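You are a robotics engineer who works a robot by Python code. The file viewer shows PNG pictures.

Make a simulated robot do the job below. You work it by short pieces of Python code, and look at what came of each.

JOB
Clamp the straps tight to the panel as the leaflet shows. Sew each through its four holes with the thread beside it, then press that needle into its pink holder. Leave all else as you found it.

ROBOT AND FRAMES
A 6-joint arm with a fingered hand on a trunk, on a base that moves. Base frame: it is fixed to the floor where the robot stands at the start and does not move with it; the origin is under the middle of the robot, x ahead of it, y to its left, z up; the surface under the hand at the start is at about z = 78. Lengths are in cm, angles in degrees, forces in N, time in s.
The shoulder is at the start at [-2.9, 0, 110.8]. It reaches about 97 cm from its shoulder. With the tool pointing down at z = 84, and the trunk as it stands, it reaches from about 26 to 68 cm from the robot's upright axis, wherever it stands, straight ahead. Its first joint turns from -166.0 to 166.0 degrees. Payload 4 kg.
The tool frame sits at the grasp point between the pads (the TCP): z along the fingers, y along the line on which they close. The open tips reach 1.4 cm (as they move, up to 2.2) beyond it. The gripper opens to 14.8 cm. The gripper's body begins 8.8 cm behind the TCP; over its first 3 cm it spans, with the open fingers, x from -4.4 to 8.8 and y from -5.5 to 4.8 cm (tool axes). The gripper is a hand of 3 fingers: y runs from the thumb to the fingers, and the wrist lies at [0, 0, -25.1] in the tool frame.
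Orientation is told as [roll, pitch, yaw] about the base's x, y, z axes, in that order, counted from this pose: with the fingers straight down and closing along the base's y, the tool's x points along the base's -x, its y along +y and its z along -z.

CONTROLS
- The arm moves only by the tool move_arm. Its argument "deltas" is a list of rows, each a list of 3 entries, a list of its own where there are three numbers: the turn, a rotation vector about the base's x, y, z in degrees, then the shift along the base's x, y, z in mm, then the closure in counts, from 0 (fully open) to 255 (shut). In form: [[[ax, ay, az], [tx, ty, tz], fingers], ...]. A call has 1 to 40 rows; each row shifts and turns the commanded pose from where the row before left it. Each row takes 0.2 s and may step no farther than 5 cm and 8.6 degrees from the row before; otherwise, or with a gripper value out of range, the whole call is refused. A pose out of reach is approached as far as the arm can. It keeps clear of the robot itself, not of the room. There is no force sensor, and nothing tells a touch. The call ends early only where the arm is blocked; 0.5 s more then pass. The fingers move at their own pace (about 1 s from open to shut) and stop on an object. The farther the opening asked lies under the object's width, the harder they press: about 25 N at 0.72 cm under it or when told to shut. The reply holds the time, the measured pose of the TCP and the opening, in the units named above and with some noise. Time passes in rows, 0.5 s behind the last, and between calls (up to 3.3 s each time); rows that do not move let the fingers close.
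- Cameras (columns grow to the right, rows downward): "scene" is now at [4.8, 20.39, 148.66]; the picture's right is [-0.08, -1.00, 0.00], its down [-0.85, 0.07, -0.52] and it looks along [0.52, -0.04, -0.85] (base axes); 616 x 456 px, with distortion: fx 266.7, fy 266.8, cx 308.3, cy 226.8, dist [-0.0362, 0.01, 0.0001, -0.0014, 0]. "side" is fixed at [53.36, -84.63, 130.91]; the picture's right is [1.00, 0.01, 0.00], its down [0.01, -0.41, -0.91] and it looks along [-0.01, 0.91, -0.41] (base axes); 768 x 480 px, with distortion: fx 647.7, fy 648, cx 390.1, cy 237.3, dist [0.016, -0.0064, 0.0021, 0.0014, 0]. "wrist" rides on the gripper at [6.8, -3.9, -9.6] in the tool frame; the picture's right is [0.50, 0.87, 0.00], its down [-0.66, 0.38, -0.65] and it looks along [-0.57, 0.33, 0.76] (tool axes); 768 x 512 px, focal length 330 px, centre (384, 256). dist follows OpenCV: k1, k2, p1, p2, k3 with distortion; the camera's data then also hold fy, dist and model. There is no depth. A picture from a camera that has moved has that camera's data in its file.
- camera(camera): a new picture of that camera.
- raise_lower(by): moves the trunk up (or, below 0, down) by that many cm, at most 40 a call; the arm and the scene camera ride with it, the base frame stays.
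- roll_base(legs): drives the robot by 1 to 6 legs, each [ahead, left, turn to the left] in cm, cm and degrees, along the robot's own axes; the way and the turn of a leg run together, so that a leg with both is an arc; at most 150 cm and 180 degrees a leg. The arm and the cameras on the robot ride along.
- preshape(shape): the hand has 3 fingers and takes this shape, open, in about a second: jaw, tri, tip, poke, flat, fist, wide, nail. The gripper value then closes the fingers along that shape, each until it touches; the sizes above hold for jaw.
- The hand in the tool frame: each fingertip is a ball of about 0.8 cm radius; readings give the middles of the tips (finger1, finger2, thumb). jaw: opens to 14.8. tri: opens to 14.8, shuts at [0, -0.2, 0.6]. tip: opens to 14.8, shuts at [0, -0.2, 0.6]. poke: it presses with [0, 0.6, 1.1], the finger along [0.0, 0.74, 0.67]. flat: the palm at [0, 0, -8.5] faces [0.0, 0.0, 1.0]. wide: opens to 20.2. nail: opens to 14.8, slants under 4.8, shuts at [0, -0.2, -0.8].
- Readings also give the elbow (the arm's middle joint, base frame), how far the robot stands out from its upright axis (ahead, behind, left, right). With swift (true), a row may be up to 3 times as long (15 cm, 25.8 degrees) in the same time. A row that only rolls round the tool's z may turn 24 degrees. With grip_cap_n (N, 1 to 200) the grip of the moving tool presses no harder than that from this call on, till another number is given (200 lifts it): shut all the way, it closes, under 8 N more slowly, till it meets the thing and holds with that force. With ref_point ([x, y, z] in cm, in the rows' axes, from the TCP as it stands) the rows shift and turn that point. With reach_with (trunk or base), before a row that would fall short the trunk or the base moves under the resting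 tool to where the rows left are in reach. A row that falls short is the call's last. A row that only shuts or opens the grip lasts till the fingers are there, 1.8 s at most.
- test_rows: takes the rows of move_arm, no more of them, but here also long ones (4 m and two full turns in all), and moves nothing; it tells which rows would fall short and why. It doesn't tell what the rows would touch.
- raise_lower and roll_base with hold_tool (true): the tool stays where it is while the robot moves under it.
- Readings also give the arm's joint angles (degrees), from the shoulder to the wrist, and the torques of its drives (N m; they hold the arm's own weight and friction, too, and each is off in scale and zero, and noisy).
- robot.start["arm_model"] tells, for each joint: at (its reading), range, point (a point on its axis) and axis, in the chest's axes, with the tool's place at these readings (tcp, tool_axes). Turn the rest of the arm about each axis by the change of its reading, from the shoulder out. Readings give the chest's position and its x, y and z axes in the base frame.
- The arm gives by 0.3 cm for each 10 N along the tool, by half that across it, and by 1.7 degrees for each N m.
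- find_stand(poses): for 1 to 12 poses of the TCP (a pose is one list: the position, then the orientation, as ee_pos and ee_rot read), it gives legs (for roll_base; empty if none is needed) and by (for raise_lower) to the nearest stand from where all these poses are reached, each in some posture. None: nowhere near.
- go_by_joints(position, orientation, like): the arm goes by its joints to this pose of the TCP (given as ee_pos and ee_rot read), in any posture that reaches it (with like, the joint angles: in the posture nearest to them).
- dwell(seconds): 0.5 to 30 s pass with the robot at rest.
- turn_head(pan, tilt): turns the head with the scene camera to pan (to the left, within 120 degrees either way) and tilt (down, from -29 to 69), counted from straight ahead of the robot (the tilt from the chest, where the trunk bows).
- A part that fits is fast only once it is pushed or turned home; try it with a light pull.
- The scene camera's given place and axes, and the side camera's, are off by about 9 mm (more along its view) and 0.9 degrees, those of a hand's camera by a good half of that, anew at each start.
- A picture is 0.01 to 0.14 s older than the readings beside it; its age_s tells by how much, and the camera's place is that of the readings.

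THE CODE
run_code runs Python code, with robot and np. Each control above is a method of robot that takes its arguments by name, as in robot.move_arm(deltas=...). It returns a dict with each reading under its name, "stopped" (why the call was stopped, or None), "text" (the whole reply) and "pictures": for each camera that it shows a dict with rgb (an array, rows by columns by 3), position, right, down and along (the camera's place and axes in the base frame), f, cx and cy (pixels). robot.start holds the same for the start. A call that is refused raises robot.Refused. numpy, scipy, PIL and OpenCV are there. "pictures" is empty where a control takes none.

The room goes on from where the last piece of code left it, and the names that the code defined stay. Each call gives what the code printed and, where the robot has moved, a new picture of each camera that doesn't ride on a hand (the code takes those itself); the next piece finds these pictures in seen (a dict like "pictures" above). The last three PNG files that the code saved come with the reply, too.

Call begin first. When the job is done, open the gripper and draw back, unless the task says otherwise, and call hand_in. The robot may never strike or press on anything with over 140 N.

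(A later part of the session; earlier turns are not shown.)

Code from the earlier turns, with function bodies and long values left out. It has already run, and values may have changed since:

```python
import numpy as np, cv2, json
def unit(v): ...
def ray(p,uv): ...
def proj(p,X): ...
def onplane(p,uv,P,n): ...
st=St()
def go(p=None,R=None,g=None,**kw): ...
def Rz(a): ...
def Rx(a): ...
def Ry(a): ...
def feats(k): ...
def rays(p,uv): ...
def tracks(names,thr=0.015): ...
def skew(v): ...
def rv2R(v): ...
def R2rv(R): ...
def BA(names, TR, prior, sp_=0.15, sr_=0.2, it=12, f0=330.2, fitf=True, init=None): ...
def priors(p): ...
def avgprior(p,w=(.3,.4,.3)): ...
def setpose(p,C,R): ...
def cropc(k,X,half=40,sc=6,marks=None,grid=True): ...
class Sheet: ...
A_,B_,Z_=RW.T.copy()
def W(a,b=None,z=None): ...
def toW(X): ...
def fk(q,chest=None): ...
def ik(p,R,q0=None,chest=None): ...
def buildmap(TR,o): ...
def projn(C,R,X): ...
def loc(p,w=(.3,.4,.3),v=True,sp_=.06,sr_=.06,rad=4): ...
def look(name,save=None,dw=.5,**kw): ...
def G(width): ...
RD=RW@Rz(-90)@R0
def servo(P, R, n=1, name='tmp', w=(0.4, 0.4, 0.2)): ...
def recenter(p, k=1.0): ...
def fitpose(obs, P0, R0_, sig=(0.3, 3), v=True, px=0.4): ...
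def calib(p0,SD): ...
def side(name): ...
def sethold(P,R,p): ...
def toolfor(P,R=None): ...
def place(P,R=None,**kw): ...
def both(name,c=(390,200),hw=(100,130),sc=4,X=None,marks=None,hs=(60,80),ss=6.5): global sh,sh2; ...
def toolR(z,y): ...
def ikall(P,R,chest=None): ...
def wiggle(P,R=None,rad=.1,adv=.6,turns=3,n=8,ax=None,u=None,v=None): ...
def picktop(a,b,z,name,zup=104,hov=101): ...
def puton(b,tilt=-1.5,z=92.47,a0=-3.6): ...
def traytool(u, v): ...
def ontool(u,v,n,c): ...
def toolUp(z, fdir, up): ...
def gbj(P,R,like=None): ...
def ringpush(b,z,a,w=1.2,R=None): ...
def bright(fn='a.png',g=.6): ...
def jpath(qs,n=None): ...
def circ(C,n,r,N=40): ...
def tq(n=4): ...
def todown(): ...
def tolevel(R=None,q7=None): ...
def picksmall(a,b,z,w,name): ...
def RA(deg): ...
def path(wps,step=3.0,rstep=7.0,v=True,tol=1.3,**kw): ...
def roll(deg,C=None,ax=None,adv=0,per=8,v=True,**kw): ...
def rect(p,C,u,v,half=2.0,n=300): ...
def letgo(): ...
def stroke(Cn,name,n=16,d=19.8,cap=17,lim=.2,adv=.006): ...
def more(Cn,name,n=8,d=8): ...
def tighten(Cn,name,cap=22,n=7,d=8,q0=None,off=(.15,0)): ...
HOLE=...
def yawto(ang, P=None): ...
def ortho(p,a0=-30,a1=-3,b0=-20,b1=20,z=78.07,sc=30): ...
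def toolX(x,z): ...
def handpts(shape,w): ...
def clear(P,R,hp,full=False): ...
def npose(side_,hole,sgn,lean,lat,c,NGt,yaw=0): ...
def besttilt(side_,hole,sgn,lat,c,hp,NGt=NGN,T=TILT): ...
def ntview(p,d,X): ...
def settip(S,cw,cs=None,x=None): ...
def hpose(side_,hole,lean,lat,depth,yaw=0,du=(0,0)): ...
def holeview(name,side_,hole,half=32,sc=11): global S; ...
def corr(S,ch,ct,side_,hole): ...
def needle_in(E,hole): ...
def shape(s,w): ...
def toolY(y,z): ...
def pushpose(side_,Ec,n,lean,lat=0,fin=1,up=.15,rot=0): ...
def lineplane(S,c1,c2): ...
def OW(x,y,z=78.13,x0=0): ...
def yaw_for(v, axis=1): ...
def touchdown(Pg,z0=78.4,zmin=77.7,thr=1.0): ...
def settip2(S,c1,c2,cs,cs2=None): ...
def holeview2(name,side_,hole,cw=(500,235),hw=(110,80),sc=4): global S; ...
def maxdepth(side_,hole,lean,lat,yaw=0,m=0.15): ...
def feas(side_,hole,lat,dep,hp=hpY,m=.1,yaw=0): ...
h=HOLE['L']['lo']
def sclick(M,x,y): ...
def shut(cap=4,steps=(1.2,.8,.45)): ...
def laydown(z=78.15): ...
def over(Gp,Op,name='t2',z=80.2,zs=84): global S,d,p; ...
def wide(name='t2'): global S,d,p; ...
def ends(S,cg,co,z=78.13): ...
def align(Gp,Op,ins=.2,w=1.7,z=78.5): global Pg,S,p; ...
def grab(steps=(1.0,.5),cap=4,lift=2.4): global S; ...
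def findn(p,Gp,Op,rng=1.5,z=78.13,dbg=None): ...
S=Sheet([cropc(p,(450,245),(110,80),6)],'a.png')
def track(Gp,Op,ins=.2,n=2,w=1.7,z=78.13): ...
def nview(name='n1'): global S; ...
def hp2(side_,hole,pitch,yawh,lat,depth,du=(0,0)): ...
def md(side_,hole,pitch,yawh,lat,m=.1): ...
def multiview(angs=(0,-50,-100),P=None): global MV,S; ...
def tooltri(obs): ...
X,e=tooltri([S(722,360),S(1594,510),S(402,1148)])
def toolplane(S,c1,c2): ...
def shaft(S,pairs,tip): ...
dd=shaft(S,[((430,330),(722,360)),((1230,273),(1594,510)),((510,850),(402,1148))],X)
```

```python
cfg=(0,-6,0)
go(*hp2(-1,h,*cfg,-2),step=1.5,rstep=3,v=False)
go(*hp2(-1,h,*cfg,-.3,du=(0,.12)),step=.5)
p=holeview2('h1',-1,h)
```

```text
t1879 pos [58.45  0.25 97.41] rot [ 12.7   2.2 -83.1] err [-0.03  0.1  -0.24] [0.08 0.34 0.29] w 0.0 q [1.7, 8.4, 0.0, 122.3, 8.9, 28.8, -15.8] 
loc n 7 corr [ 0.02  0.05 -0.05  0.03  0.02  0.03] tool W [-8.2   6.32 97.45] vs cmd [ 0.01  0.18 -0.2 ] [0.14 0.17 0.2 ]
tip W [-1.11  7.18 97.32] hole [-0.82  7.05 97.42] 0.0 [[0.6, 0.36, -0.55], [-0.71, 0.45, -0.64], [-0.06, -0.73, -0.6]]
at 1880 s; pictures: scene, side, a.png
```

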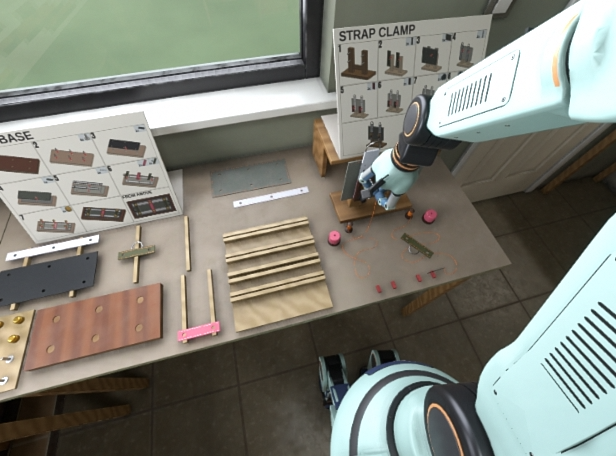

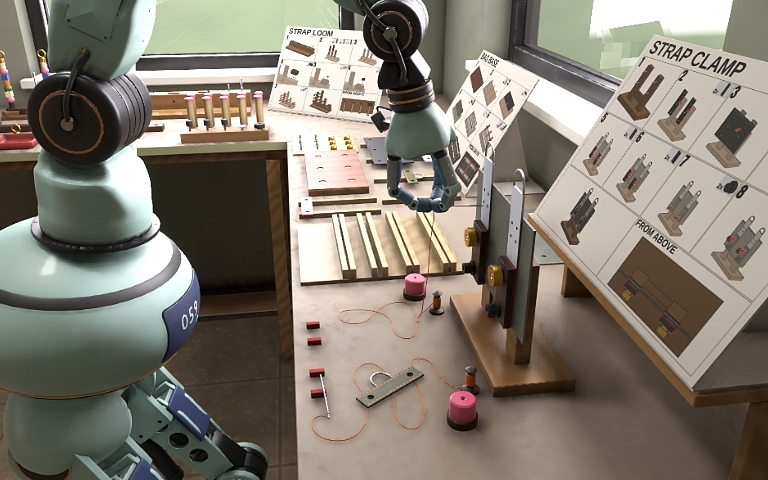

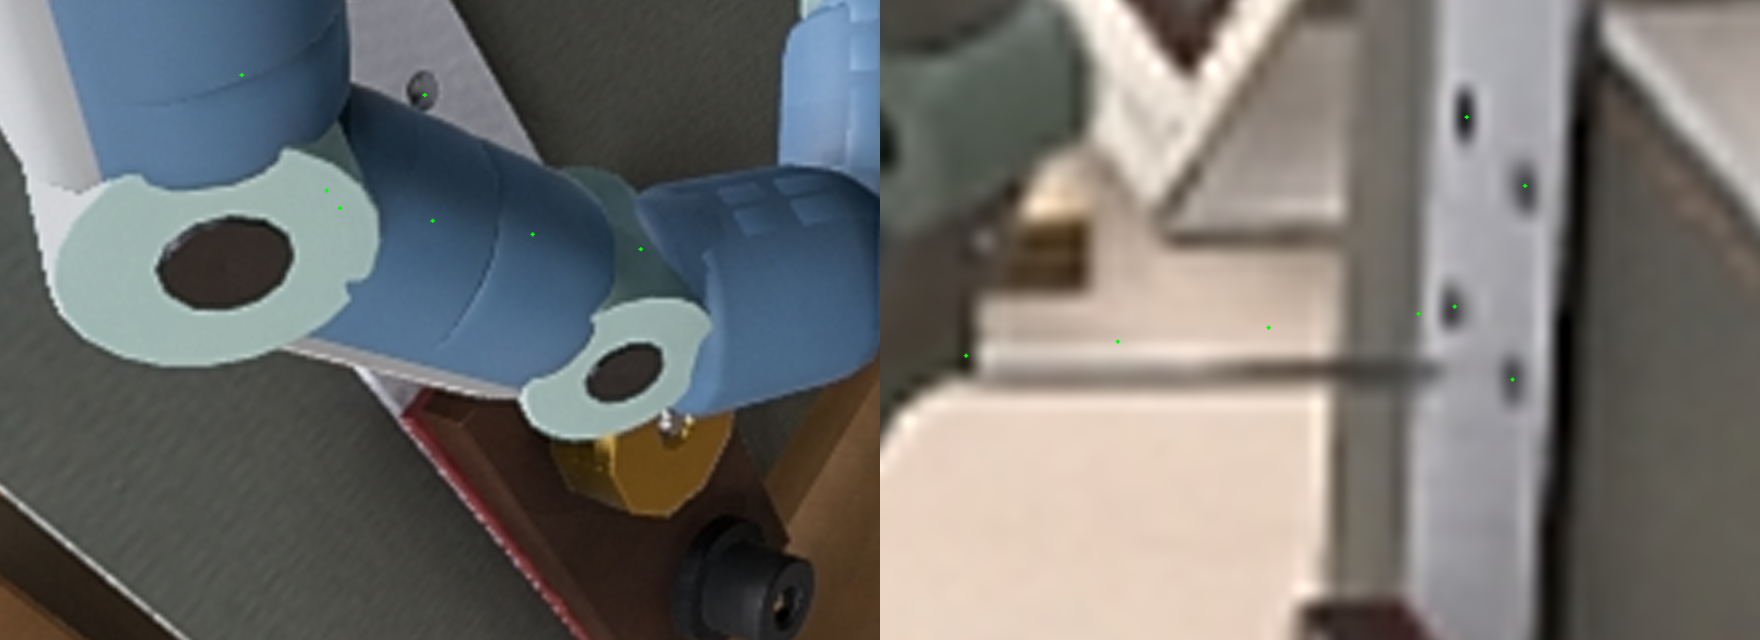

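```python
def multiview(angs=(0,-50,-100),P=None,rs=2,c=(0,3.5,.5)):
    global S,MV
    it=[];P=st.p.copy() if P is None else P;R0_=st.R.copy()
    for a_ in angs:
        go(P,Rz(a_)@R0_,v=False,rstep=rs);p=look('mv',v=False);d=dict(side('mvs'));d['TP'],d['TR']=p['TP'],p['TR']
        it.append(cropc(d,p['TP']+p['TR']@c,(27,20),16))
    S=Sheet(it,'a.png',2)
go(st.p-A_*2,step=.5,v=False)
multiview((0,-30,-60,0))
```

```text
at 1898 s; pictures: scene, side, a.png
```

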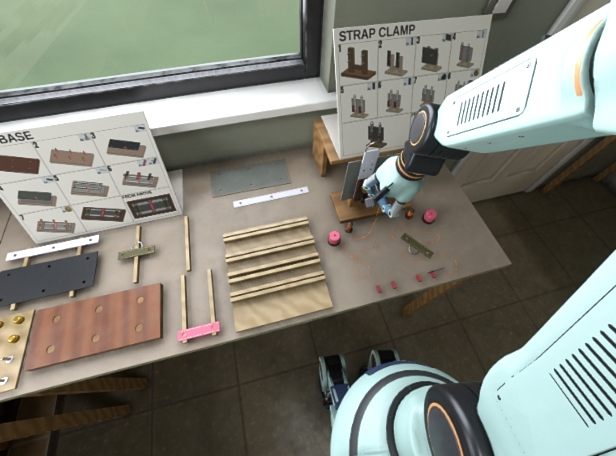

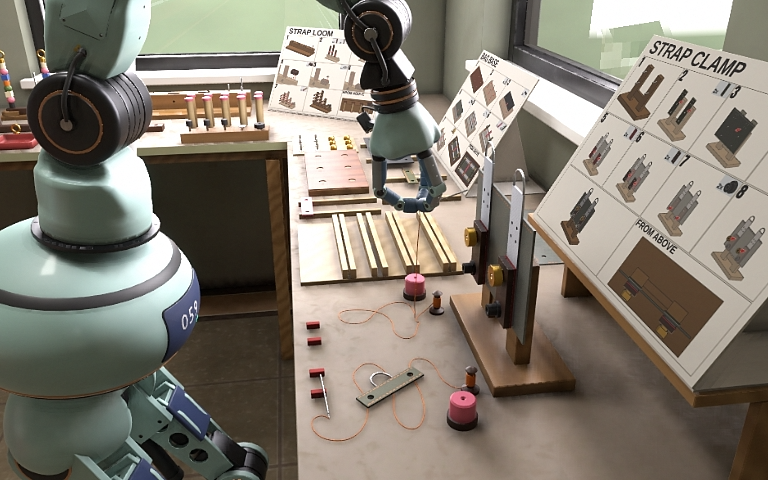

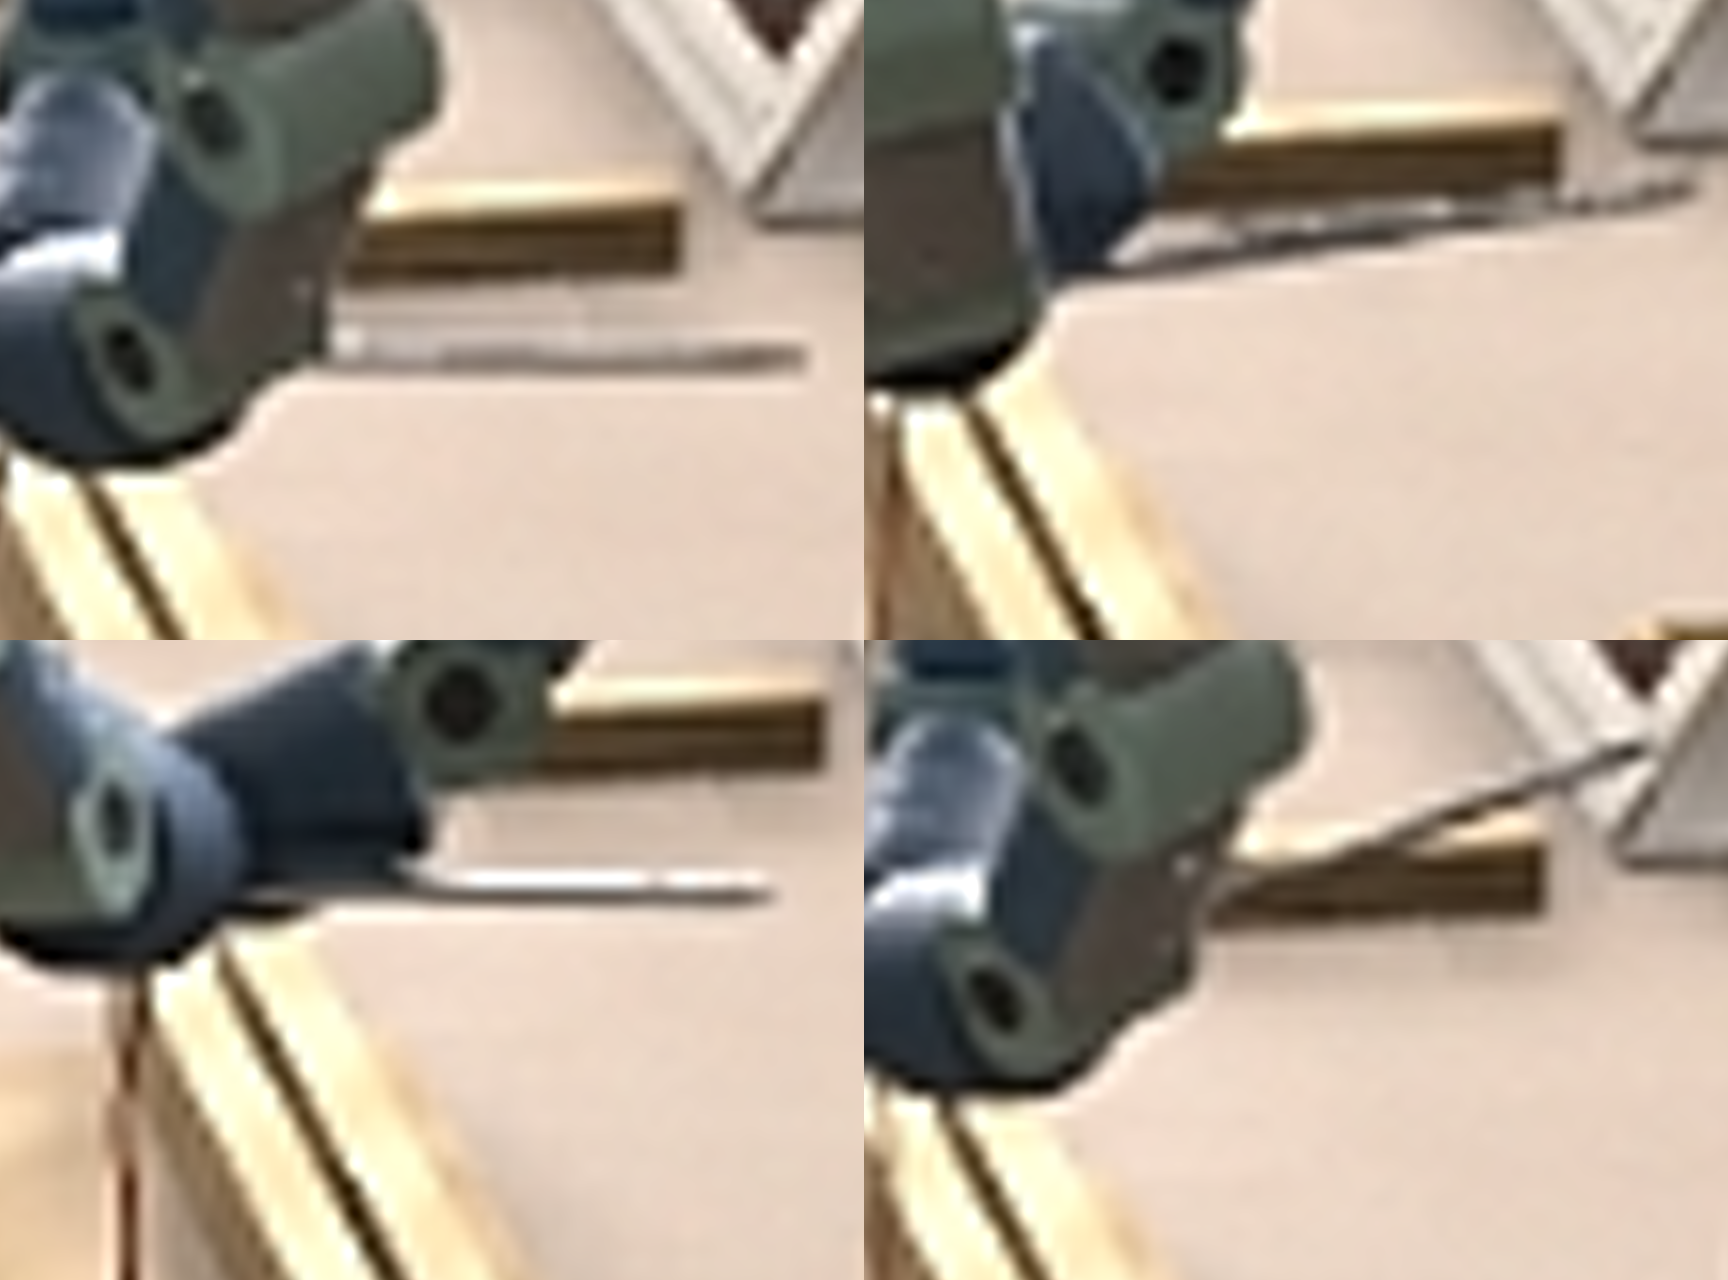

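```python
X,e=tooltri([S(1698,186),S(776,896),S(1655,742)]);print(X,e)
dd=shaft(S,[((1100,272),(1698,186)),((400,890),(776,896)),((1240,884),(1655,742))],X);print(dd,X-dd*7.15,np.degrees(np.arcsin(dd[[0,2]])))
st.nt=X.copy();st.ng=X-dd*7.15
p=holeview2('h1',-1,h)
```

```text
[ 1.02  7.   -0.19] [array([ 0.3, -0.2]), array([-0.1, -0.4]), array([-0.1,  0.6])]
[ 0.09  0.99 -0.05] [ 0.4  -0.11  0.18] [ 4.97 -2.94]
loc n 4 corr [ 0.02  0.05  0.03  0.01 -0.02  0.03] tool W [-10.16   6.23  97.51] vs cmd [ 0.04  0.1  -0.14] [ 0.01 -0.21 -0.01]
tip W [-3.35  6.84 99.33] hole [-0.82  7.05 97.42] 0.0 [[0.42, 0.41, -0.71], [-0.47, 0.47, -0.7], [0.02, -0.7, -0.68]]
at 1901 s; pictures: scene, side, a.png
```

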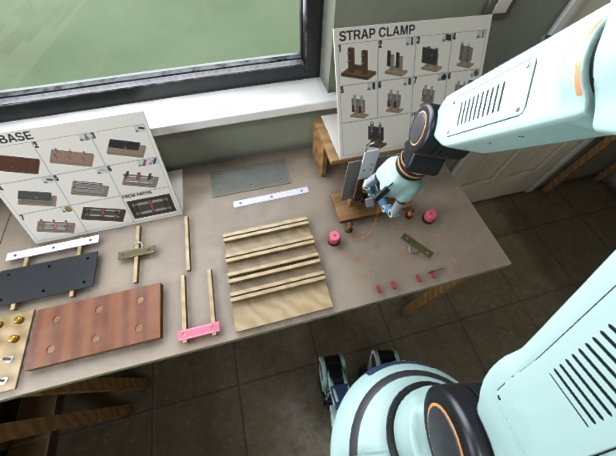

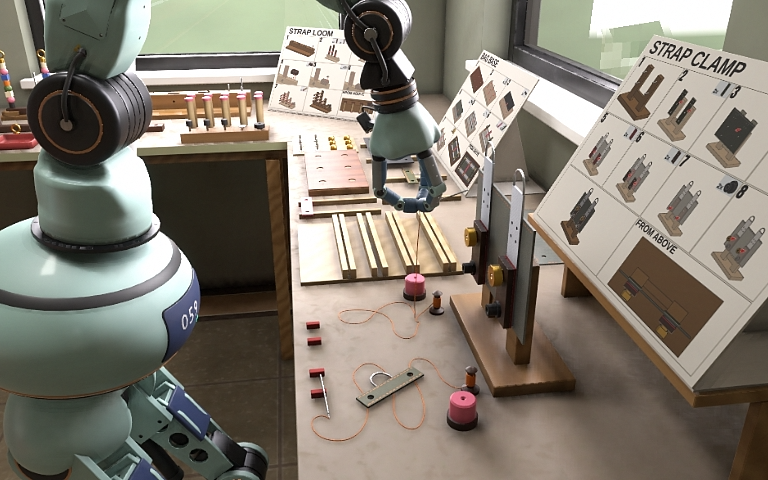

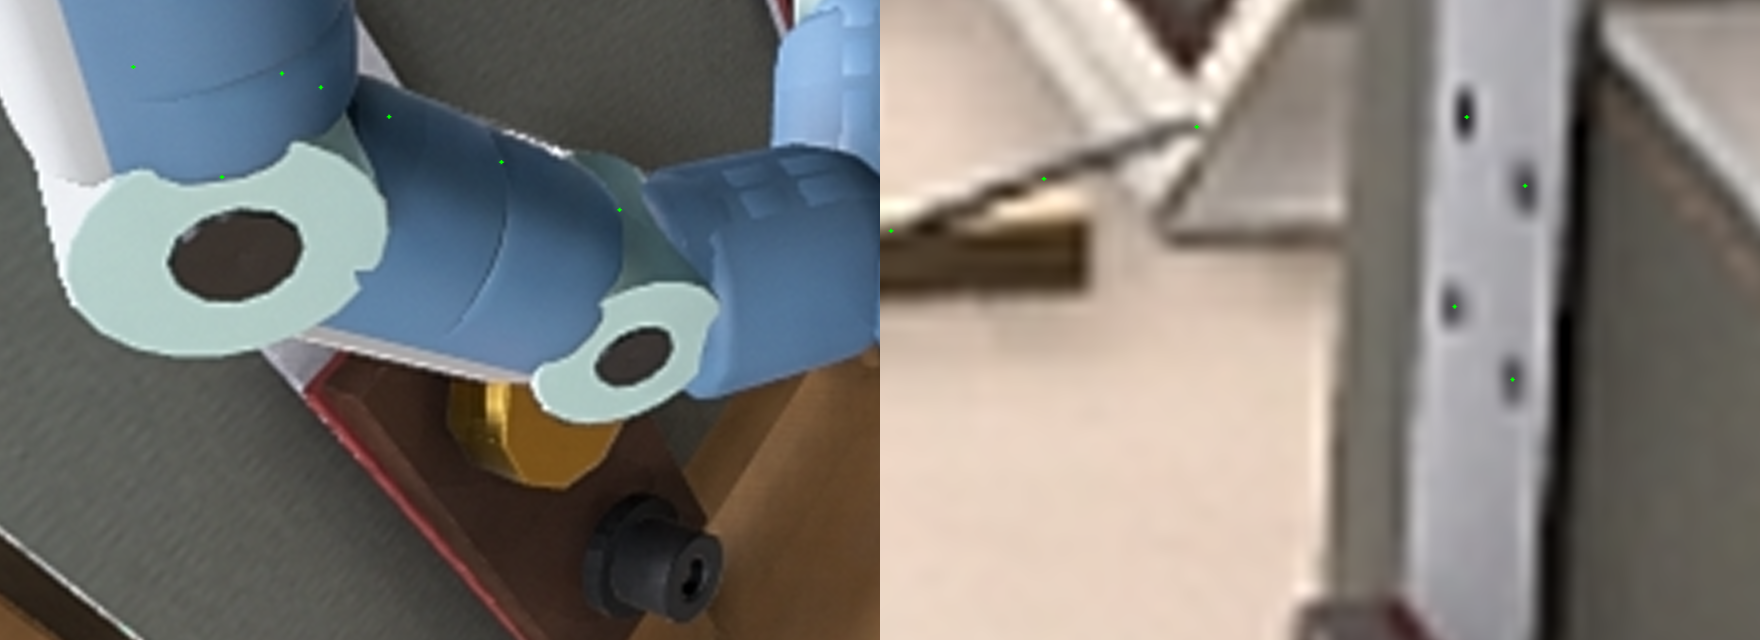

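```python
st.ng=np.array([0,-.1,-.2]);st.nt=np.array([.95,7.0,-.19])
res=[(md(-1,h,0,yw,la),yw,la) for yw in (-15,-12,-9,-6,-3,0,3,6) for la in range(40,82,2)];res.sort(reverse=True);print(res[:10])
res=[(md(-1,h,-4,yw,la),yw,la) for yw in (-15,-12,-9,-6,-3,0,3,6) for la in range(20,82,2)];res.sort(reverse=True);print(res[:10])
res=[(md(-1,h,-7,yw,la),yw,la) for yw in (-15,-12,-9,-6,-3,0,3,6,9,12,15) for la in range(20,82,2)];res.sort(reverse=True);print(res[:10])
path([(*hp2(-1,h,0,-3,la,-3),None) for la in (0,25,50,70)],step=1,rstep=2.5,v=False)
go(*hp2(-1,h,0,-6,70,-1),step=.7,rstep=2)
p=holeview2('h1',-1,h)
```

```text
[(4.5, -15, 70), (4.4, -15, 72), (4.4, -15, 68), (4.3, -12, 68), (4.3, -12, 66), (4.3, -15, 76), (4.3, -15, 74), (4.3, -15, 66), (4.3, -15, 64), (4.2, -12, 70)]
[(4.6, -15, 62), (4.6, -15, 60), (4.5, -15, 66), (4.5, -15, 64), (4.5, -15, 58), (4.5, -15, 56), (4.4, -12, 58), (4.4, -12, 56), (4.4, -12, 54), (4.4, -12, 52)]
[(4.7, -15, 52), (4.6, -15, 58), (4.6, -15, 56), (4.6, -15, 54), (4.6, -15, 50), (4.5, -12, 48), (4.5, -12, 46), (4.5, -12, 44), (4.5, -15, 62), (4.5, -15, 60)]
t1912 pos [57.84 -0.13 97.22] rot [ 19.7 -68.5 -95.5] err [-0.07 -0.01 -0.14] [ 0.16  0.13 -0.06] w 0.0 q [-30.4, 34.4, 0.0, 115.6, -71.0, 80.6, 76.4] 
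loc n 0 corr [0. 0. 0. 0. 0. 0.] tool W [-8.87  5.98 97.29] vs cmd [-0.05  0.01 -0.08] [ 0.1   0.08 -0.02]
tip W [-1.86  6.9  97.34] hole [-0.82  7.05 97.42] 0.0 [[0.42, 0.41, -0.71], [-0.47, 0.47, -0.7], [0.02, -0.7, -0.68]]
at 1912 s; pictures: scene, side, a.png
```

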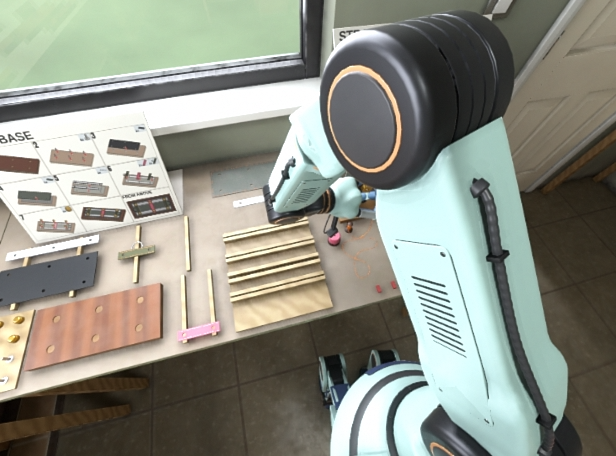

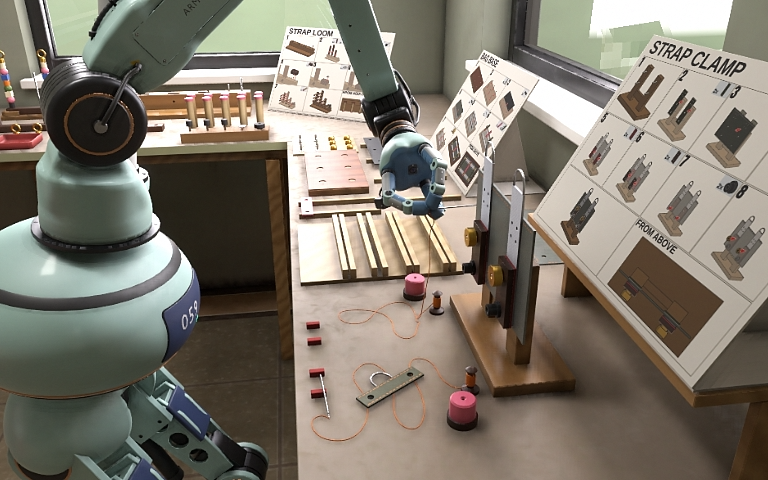

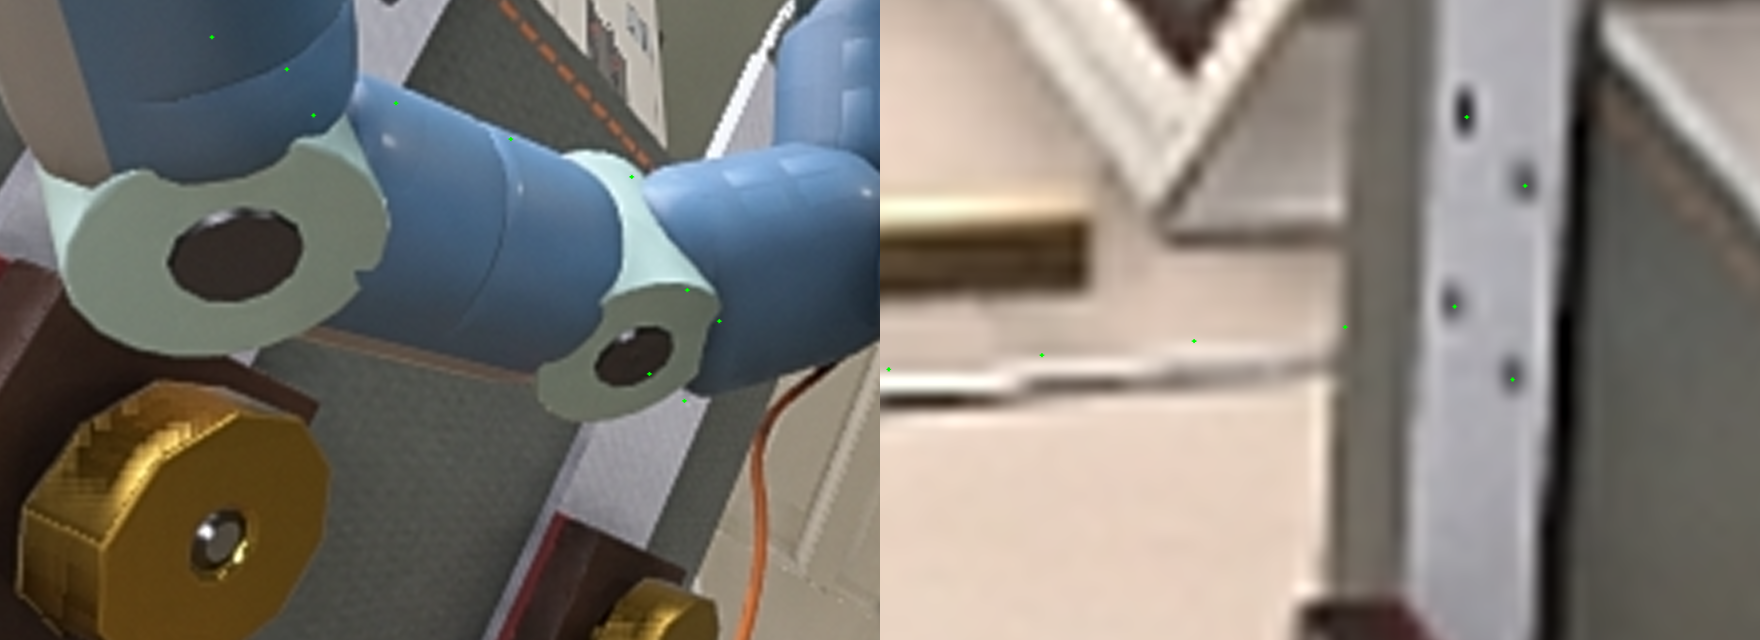

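```python
def fixtip(S,p,c,c2=None,axis=2):
    n=p['TR'][:,axis];T=onplane(*S(*c),p['TP']+n*st.nt[axis],n);st.nt=p['TR'].T@(T-p['TP'])
    if c2 is not None:
        Q=p['TR'].T@(onplane(*S(*c2),p['TP']+n*(st.nt[axis]+st.ng[axis])/2,n)-p['TP']);dd=unit(st.nt-Q);print('eye by line',st.nt-dd*7.15)
    print('tip',st.nt)
fixtip(S,p,(1346,356),(890,392))
st.ng=np.array([.15,-.1,-.2])
res=[(md(-1,h,-2,yw,la),yw,la) for yw in (-15,-12,-9) for la in range(50,82,2)];res.sort(reverse=True);print(res[:10])
cfg=(0,-6,66)
go(*hp2(-1,h,*cfg,-.25,du=(0,.08)),step=.3,rstep=2)
p=holeview2('h1',-1,h)
```

```text
eye by line [ 0.24 -0.03 -0.2 ]
tip [ 1.31  7.03 -0.19]
[(4.6, -15, 60), (4.5, -15, 66), (4.5, -15, 64), (4.5, -15, 62), (4.5, -15, 58), (4.4, -12, 58), (4.4, -12, 56), (4.4, -12, 54), (4.4, -12, 52), (4.4, -15, 68)]
t1913 pos [58.57 -0.   97.37] rot [ 19.7 -64.3 -95.9] err [ 0.01 -0.   -0.2 ] [0.07 0.11 0.17] w 0.0 q [-29.5, 32.0, 0.0, 115.2, -69.8, 77.3, 74.9] 
loc n 0 corr [0. 0. 0. 0. 0. 0.] tool W [-8.15  6.01 97.49] vs cmd [ 0.    0.03 -0.08] [0.04 0.06 0.13]
tip W [-1.06  7.02 97.41] hole [-0.82  7.05 97.42] 0.0 [[0.42, 0.41, -0.71], [-0.47, 0.47, -0.7], [0.02, -0.7, -0.68]]
at 1914 s; pictures: scene, side, a.png
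```

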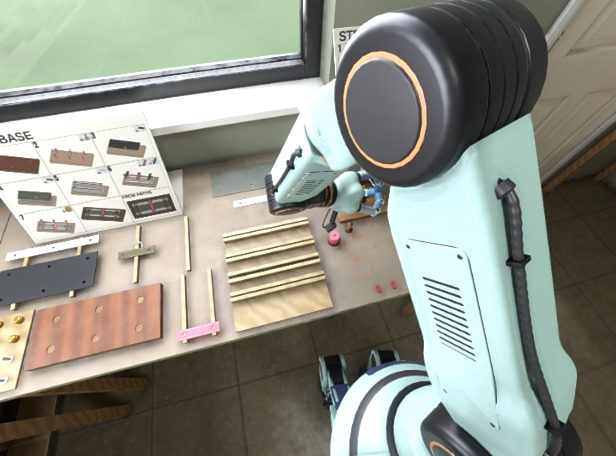

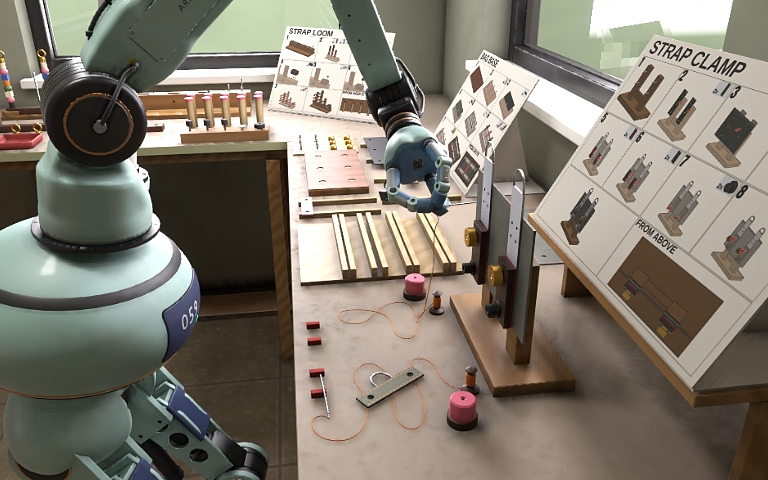

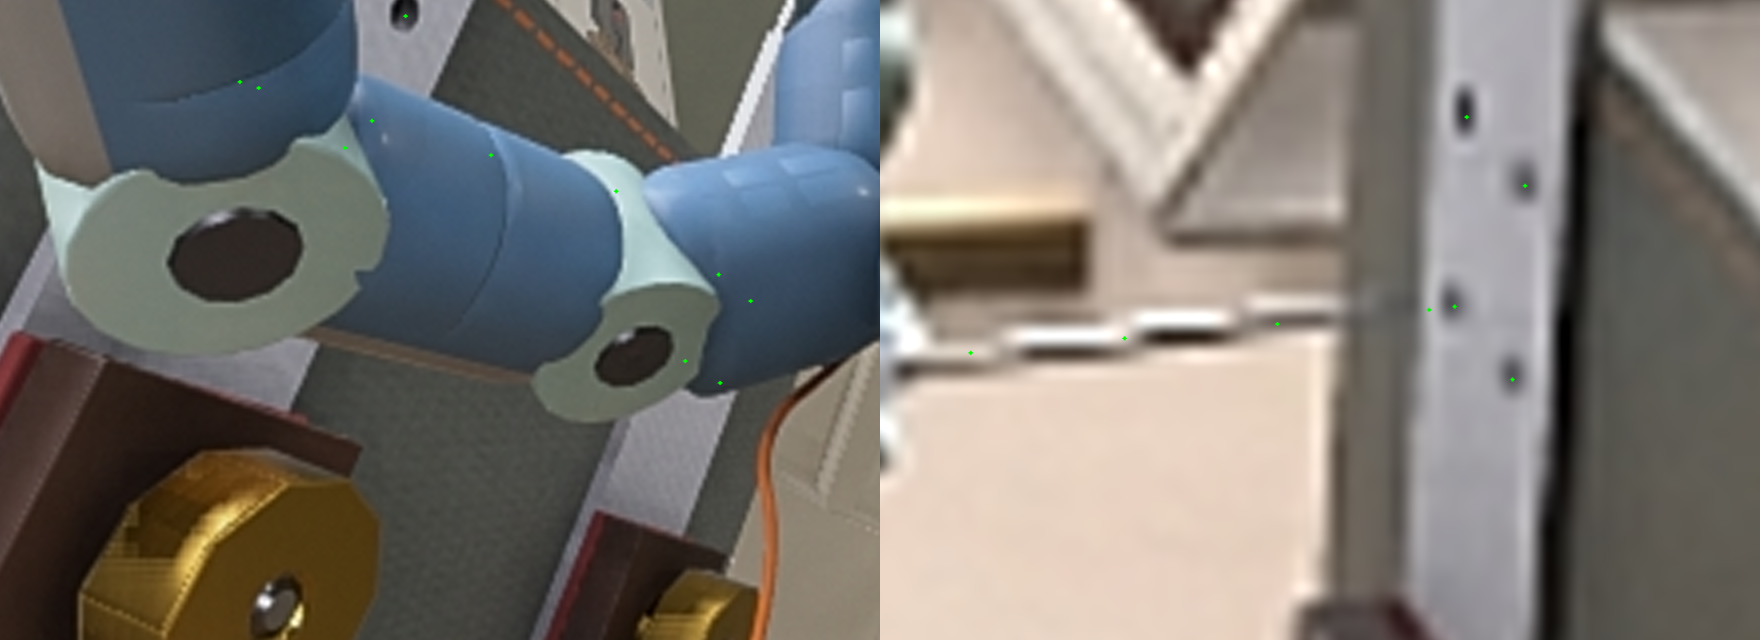

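```python
du=(0,.03)
go(*hp2(-1,h,*cfg,-.25,du=du),v=False)
go(*hp2(-1,h,*cfg,.55,du=du),step=.15)
p=holeview2('h1',-1,h)
```

```text
t1916 pos [58.93  0.27 97.42] rot [ 19.6 -64.3 -96.1] err [-0.4   0.05 -0.1 ] [ 0.08  0.15 -0.12] w 0.0 q [-29.4, 32.7, 0.0, 113.7, -69.6, 77.7, 74.1] 
loc n 0 corr [0. 0. 0. 0. 0. 0.] tool W [-7.59  6.1  97.44] vs cmd [-0.23  0.04 -0.08] [ 0.07  0.06 -0.06]
tip W [-0.5   7.09 97.37] hole [-0.82  7.05 97.42] 0.0 [[0.4, 0.23, -0.79], [-0.49, 0.24, -0.69], [0.02, -0.7, -0.68]]
at 1916 s; pictures: scene, side, a.png
```

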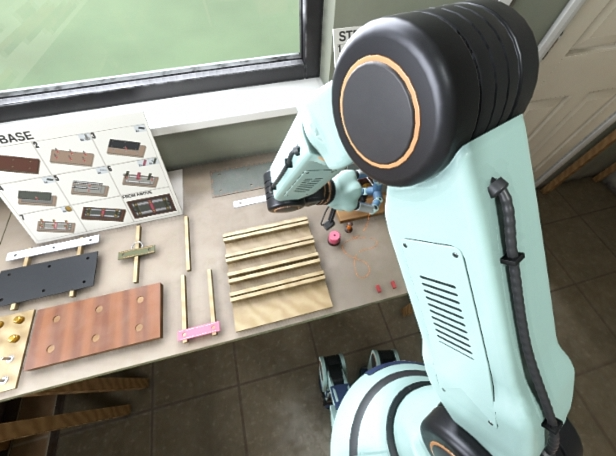

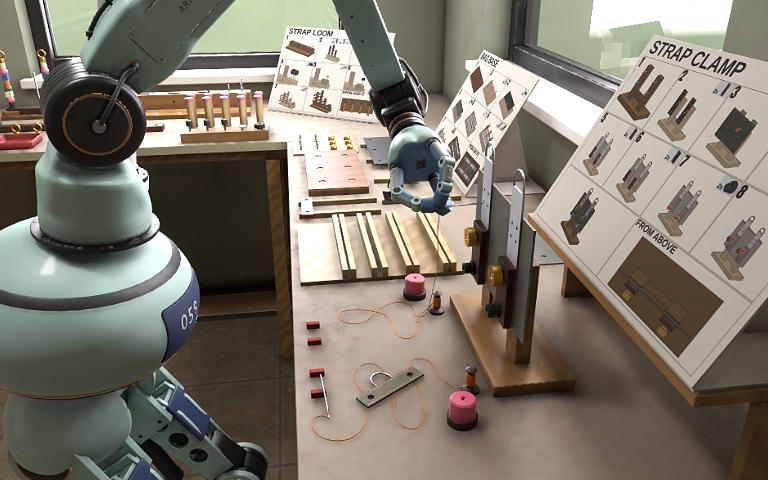

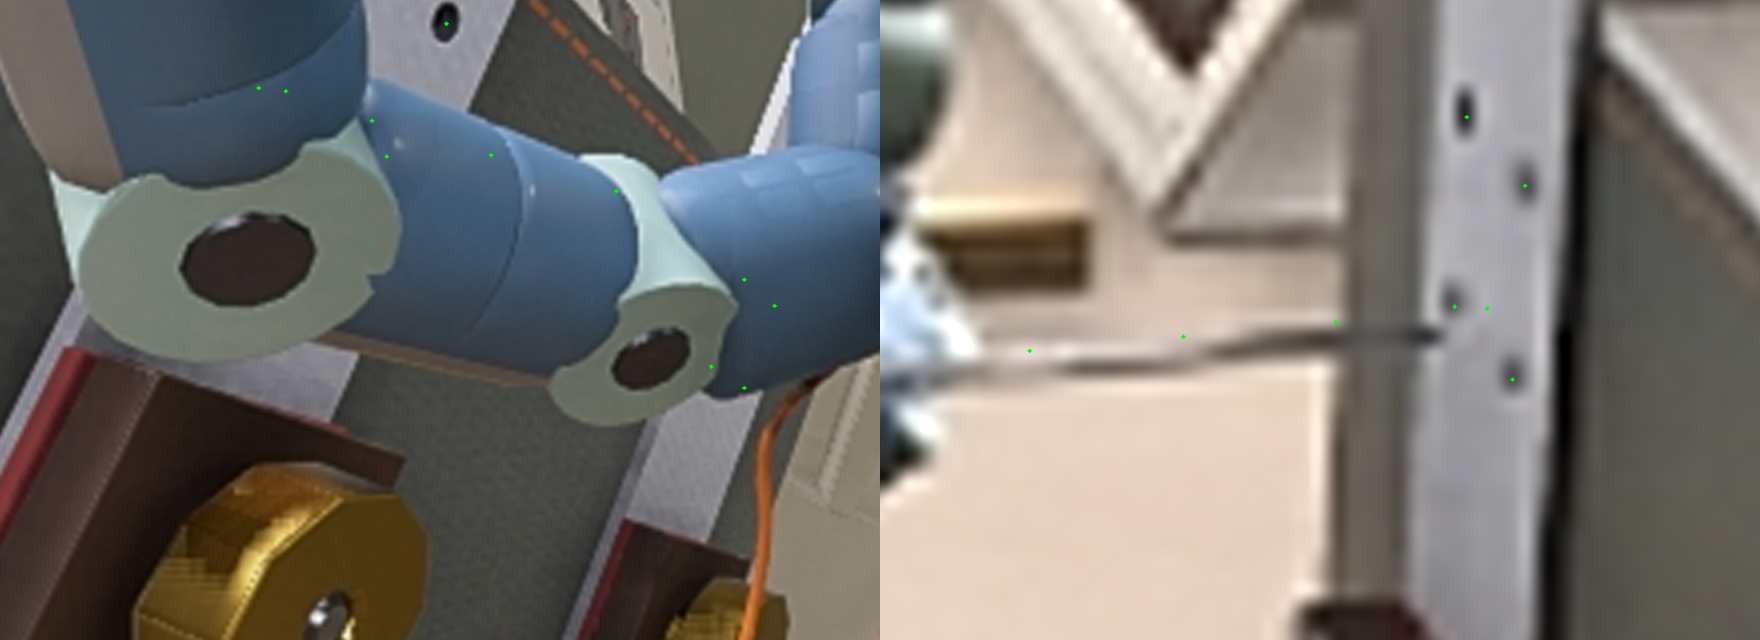

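```python
go(*hp2(-1,h,*cfg,-.15,du=du),step=.2,v=False)
p=holeview2('h1',-1,h);cv2.imwrite('b.png',cv2.imread('a.png'));tq(4)
p=holeview2('h1',-1,h)
```

```text
loc n 0 corr [0. 0. 0. 0. 0. 0.] tool W [-8.12  6.07 97.38] vs cmd [-0.07  0.08 -0.14] [0.04 0.05 0.12]
tip W [-1.04  7.08 97.3 ] hole [-0.82  7.05 97.42] 0.0 [[0.46, 0.27, -0.74], [-0.51, 0.29, -0.58], [0.0, -0.63, -0.7]]
loc n 0 corr [0. 0. 0. 0. 0. 0.] tool W [-8.12  6.07 97.38] vs cmd [-0.07  0.08 -0.14] [0.04 0.06 0.12]
tip W [-1.04  7.08 97.3 ] hole [-0.82  7.05 97.42] 0.0 [[0.46, 0.27, -0.74], [-0.51, 0.29, -0.58], [0.0, -0.63, -0.7]]
at 1920 s; pictures: scene, side, b.png, a.png
```

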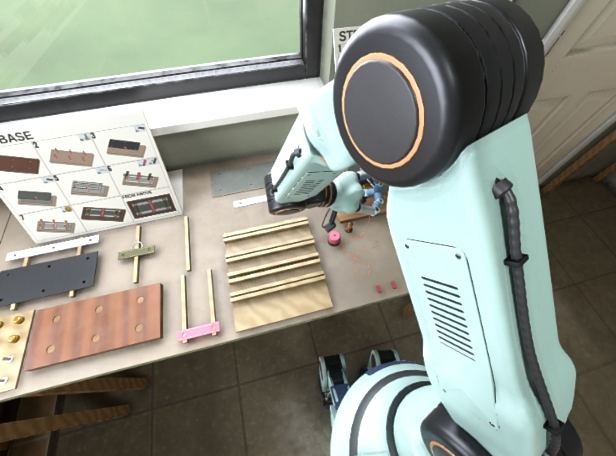

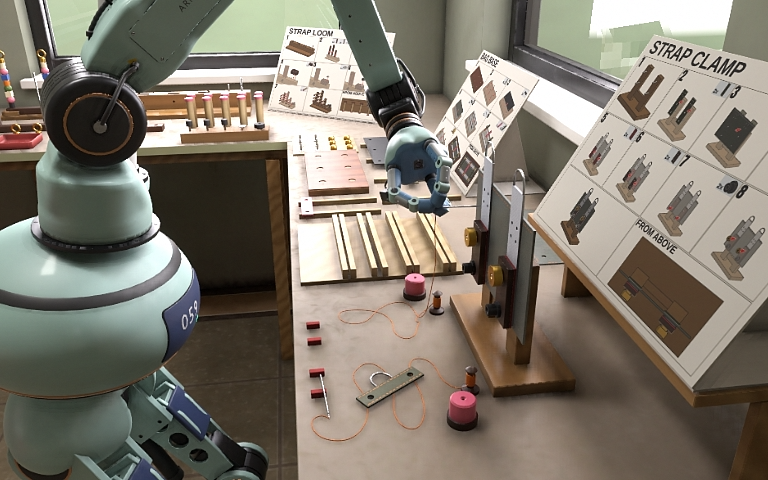

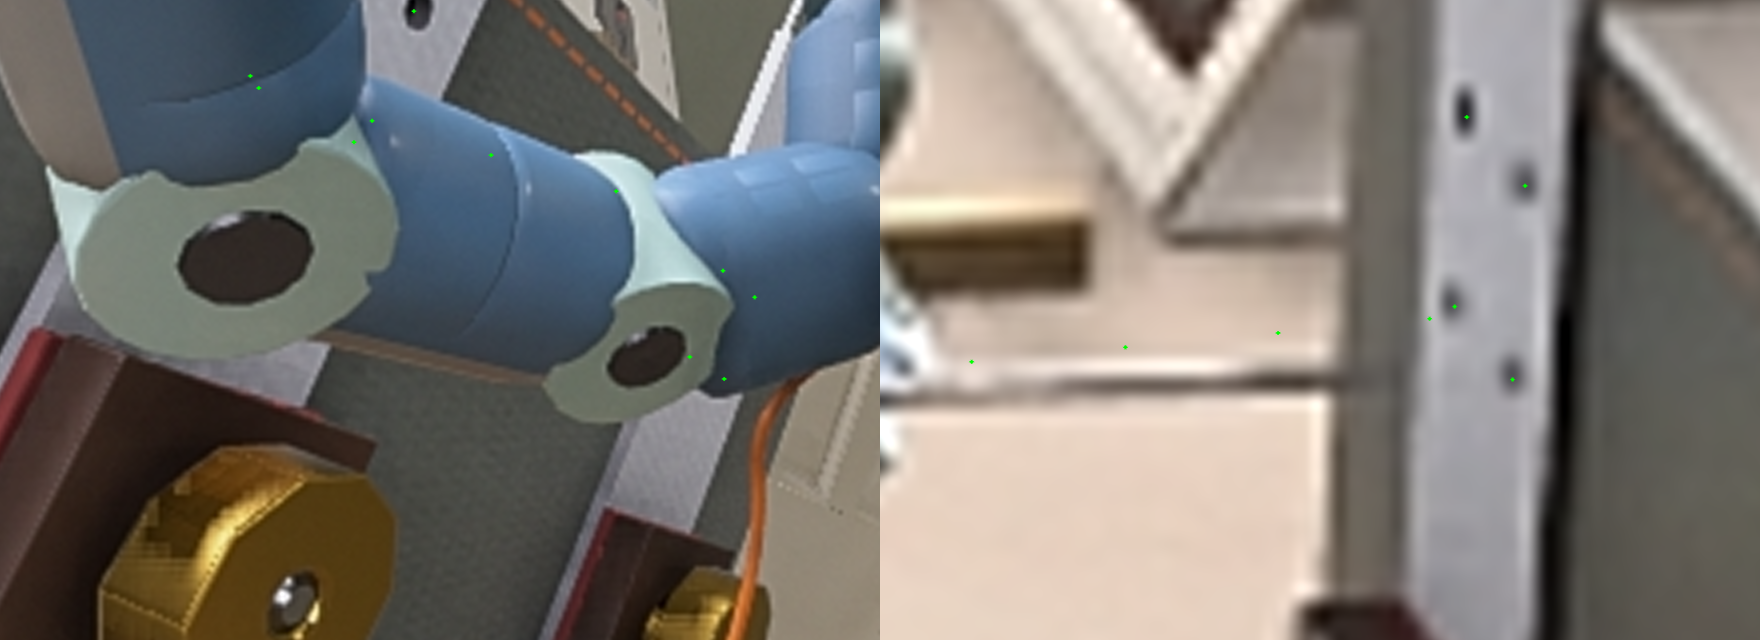

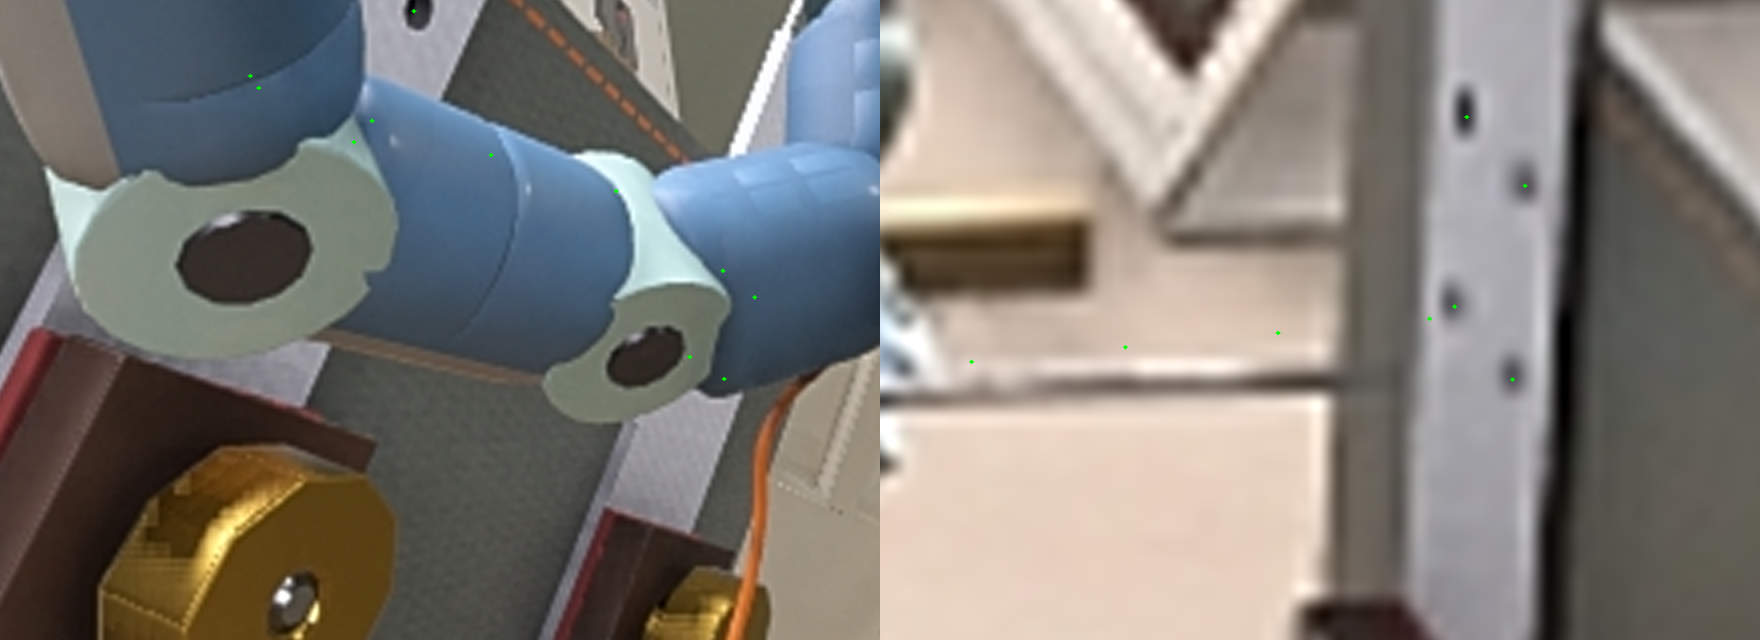

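```python
go(*hp2(-1,h,*cfg,-2.5),step=.7,v=False)
go(W(-11,7,97.5),RD,step=1,rstep=2.5,v=False)
multiview((0,-35,-70,0),rs=2.5);print(st.last['fingertips'])
```

```text
[[0.46, 0.27, -0.74], [-0.53, 0.36, -0.64], [0.0, -0.63, -0.7]]
at 1942 s; pictures: scene, side, a.png
```

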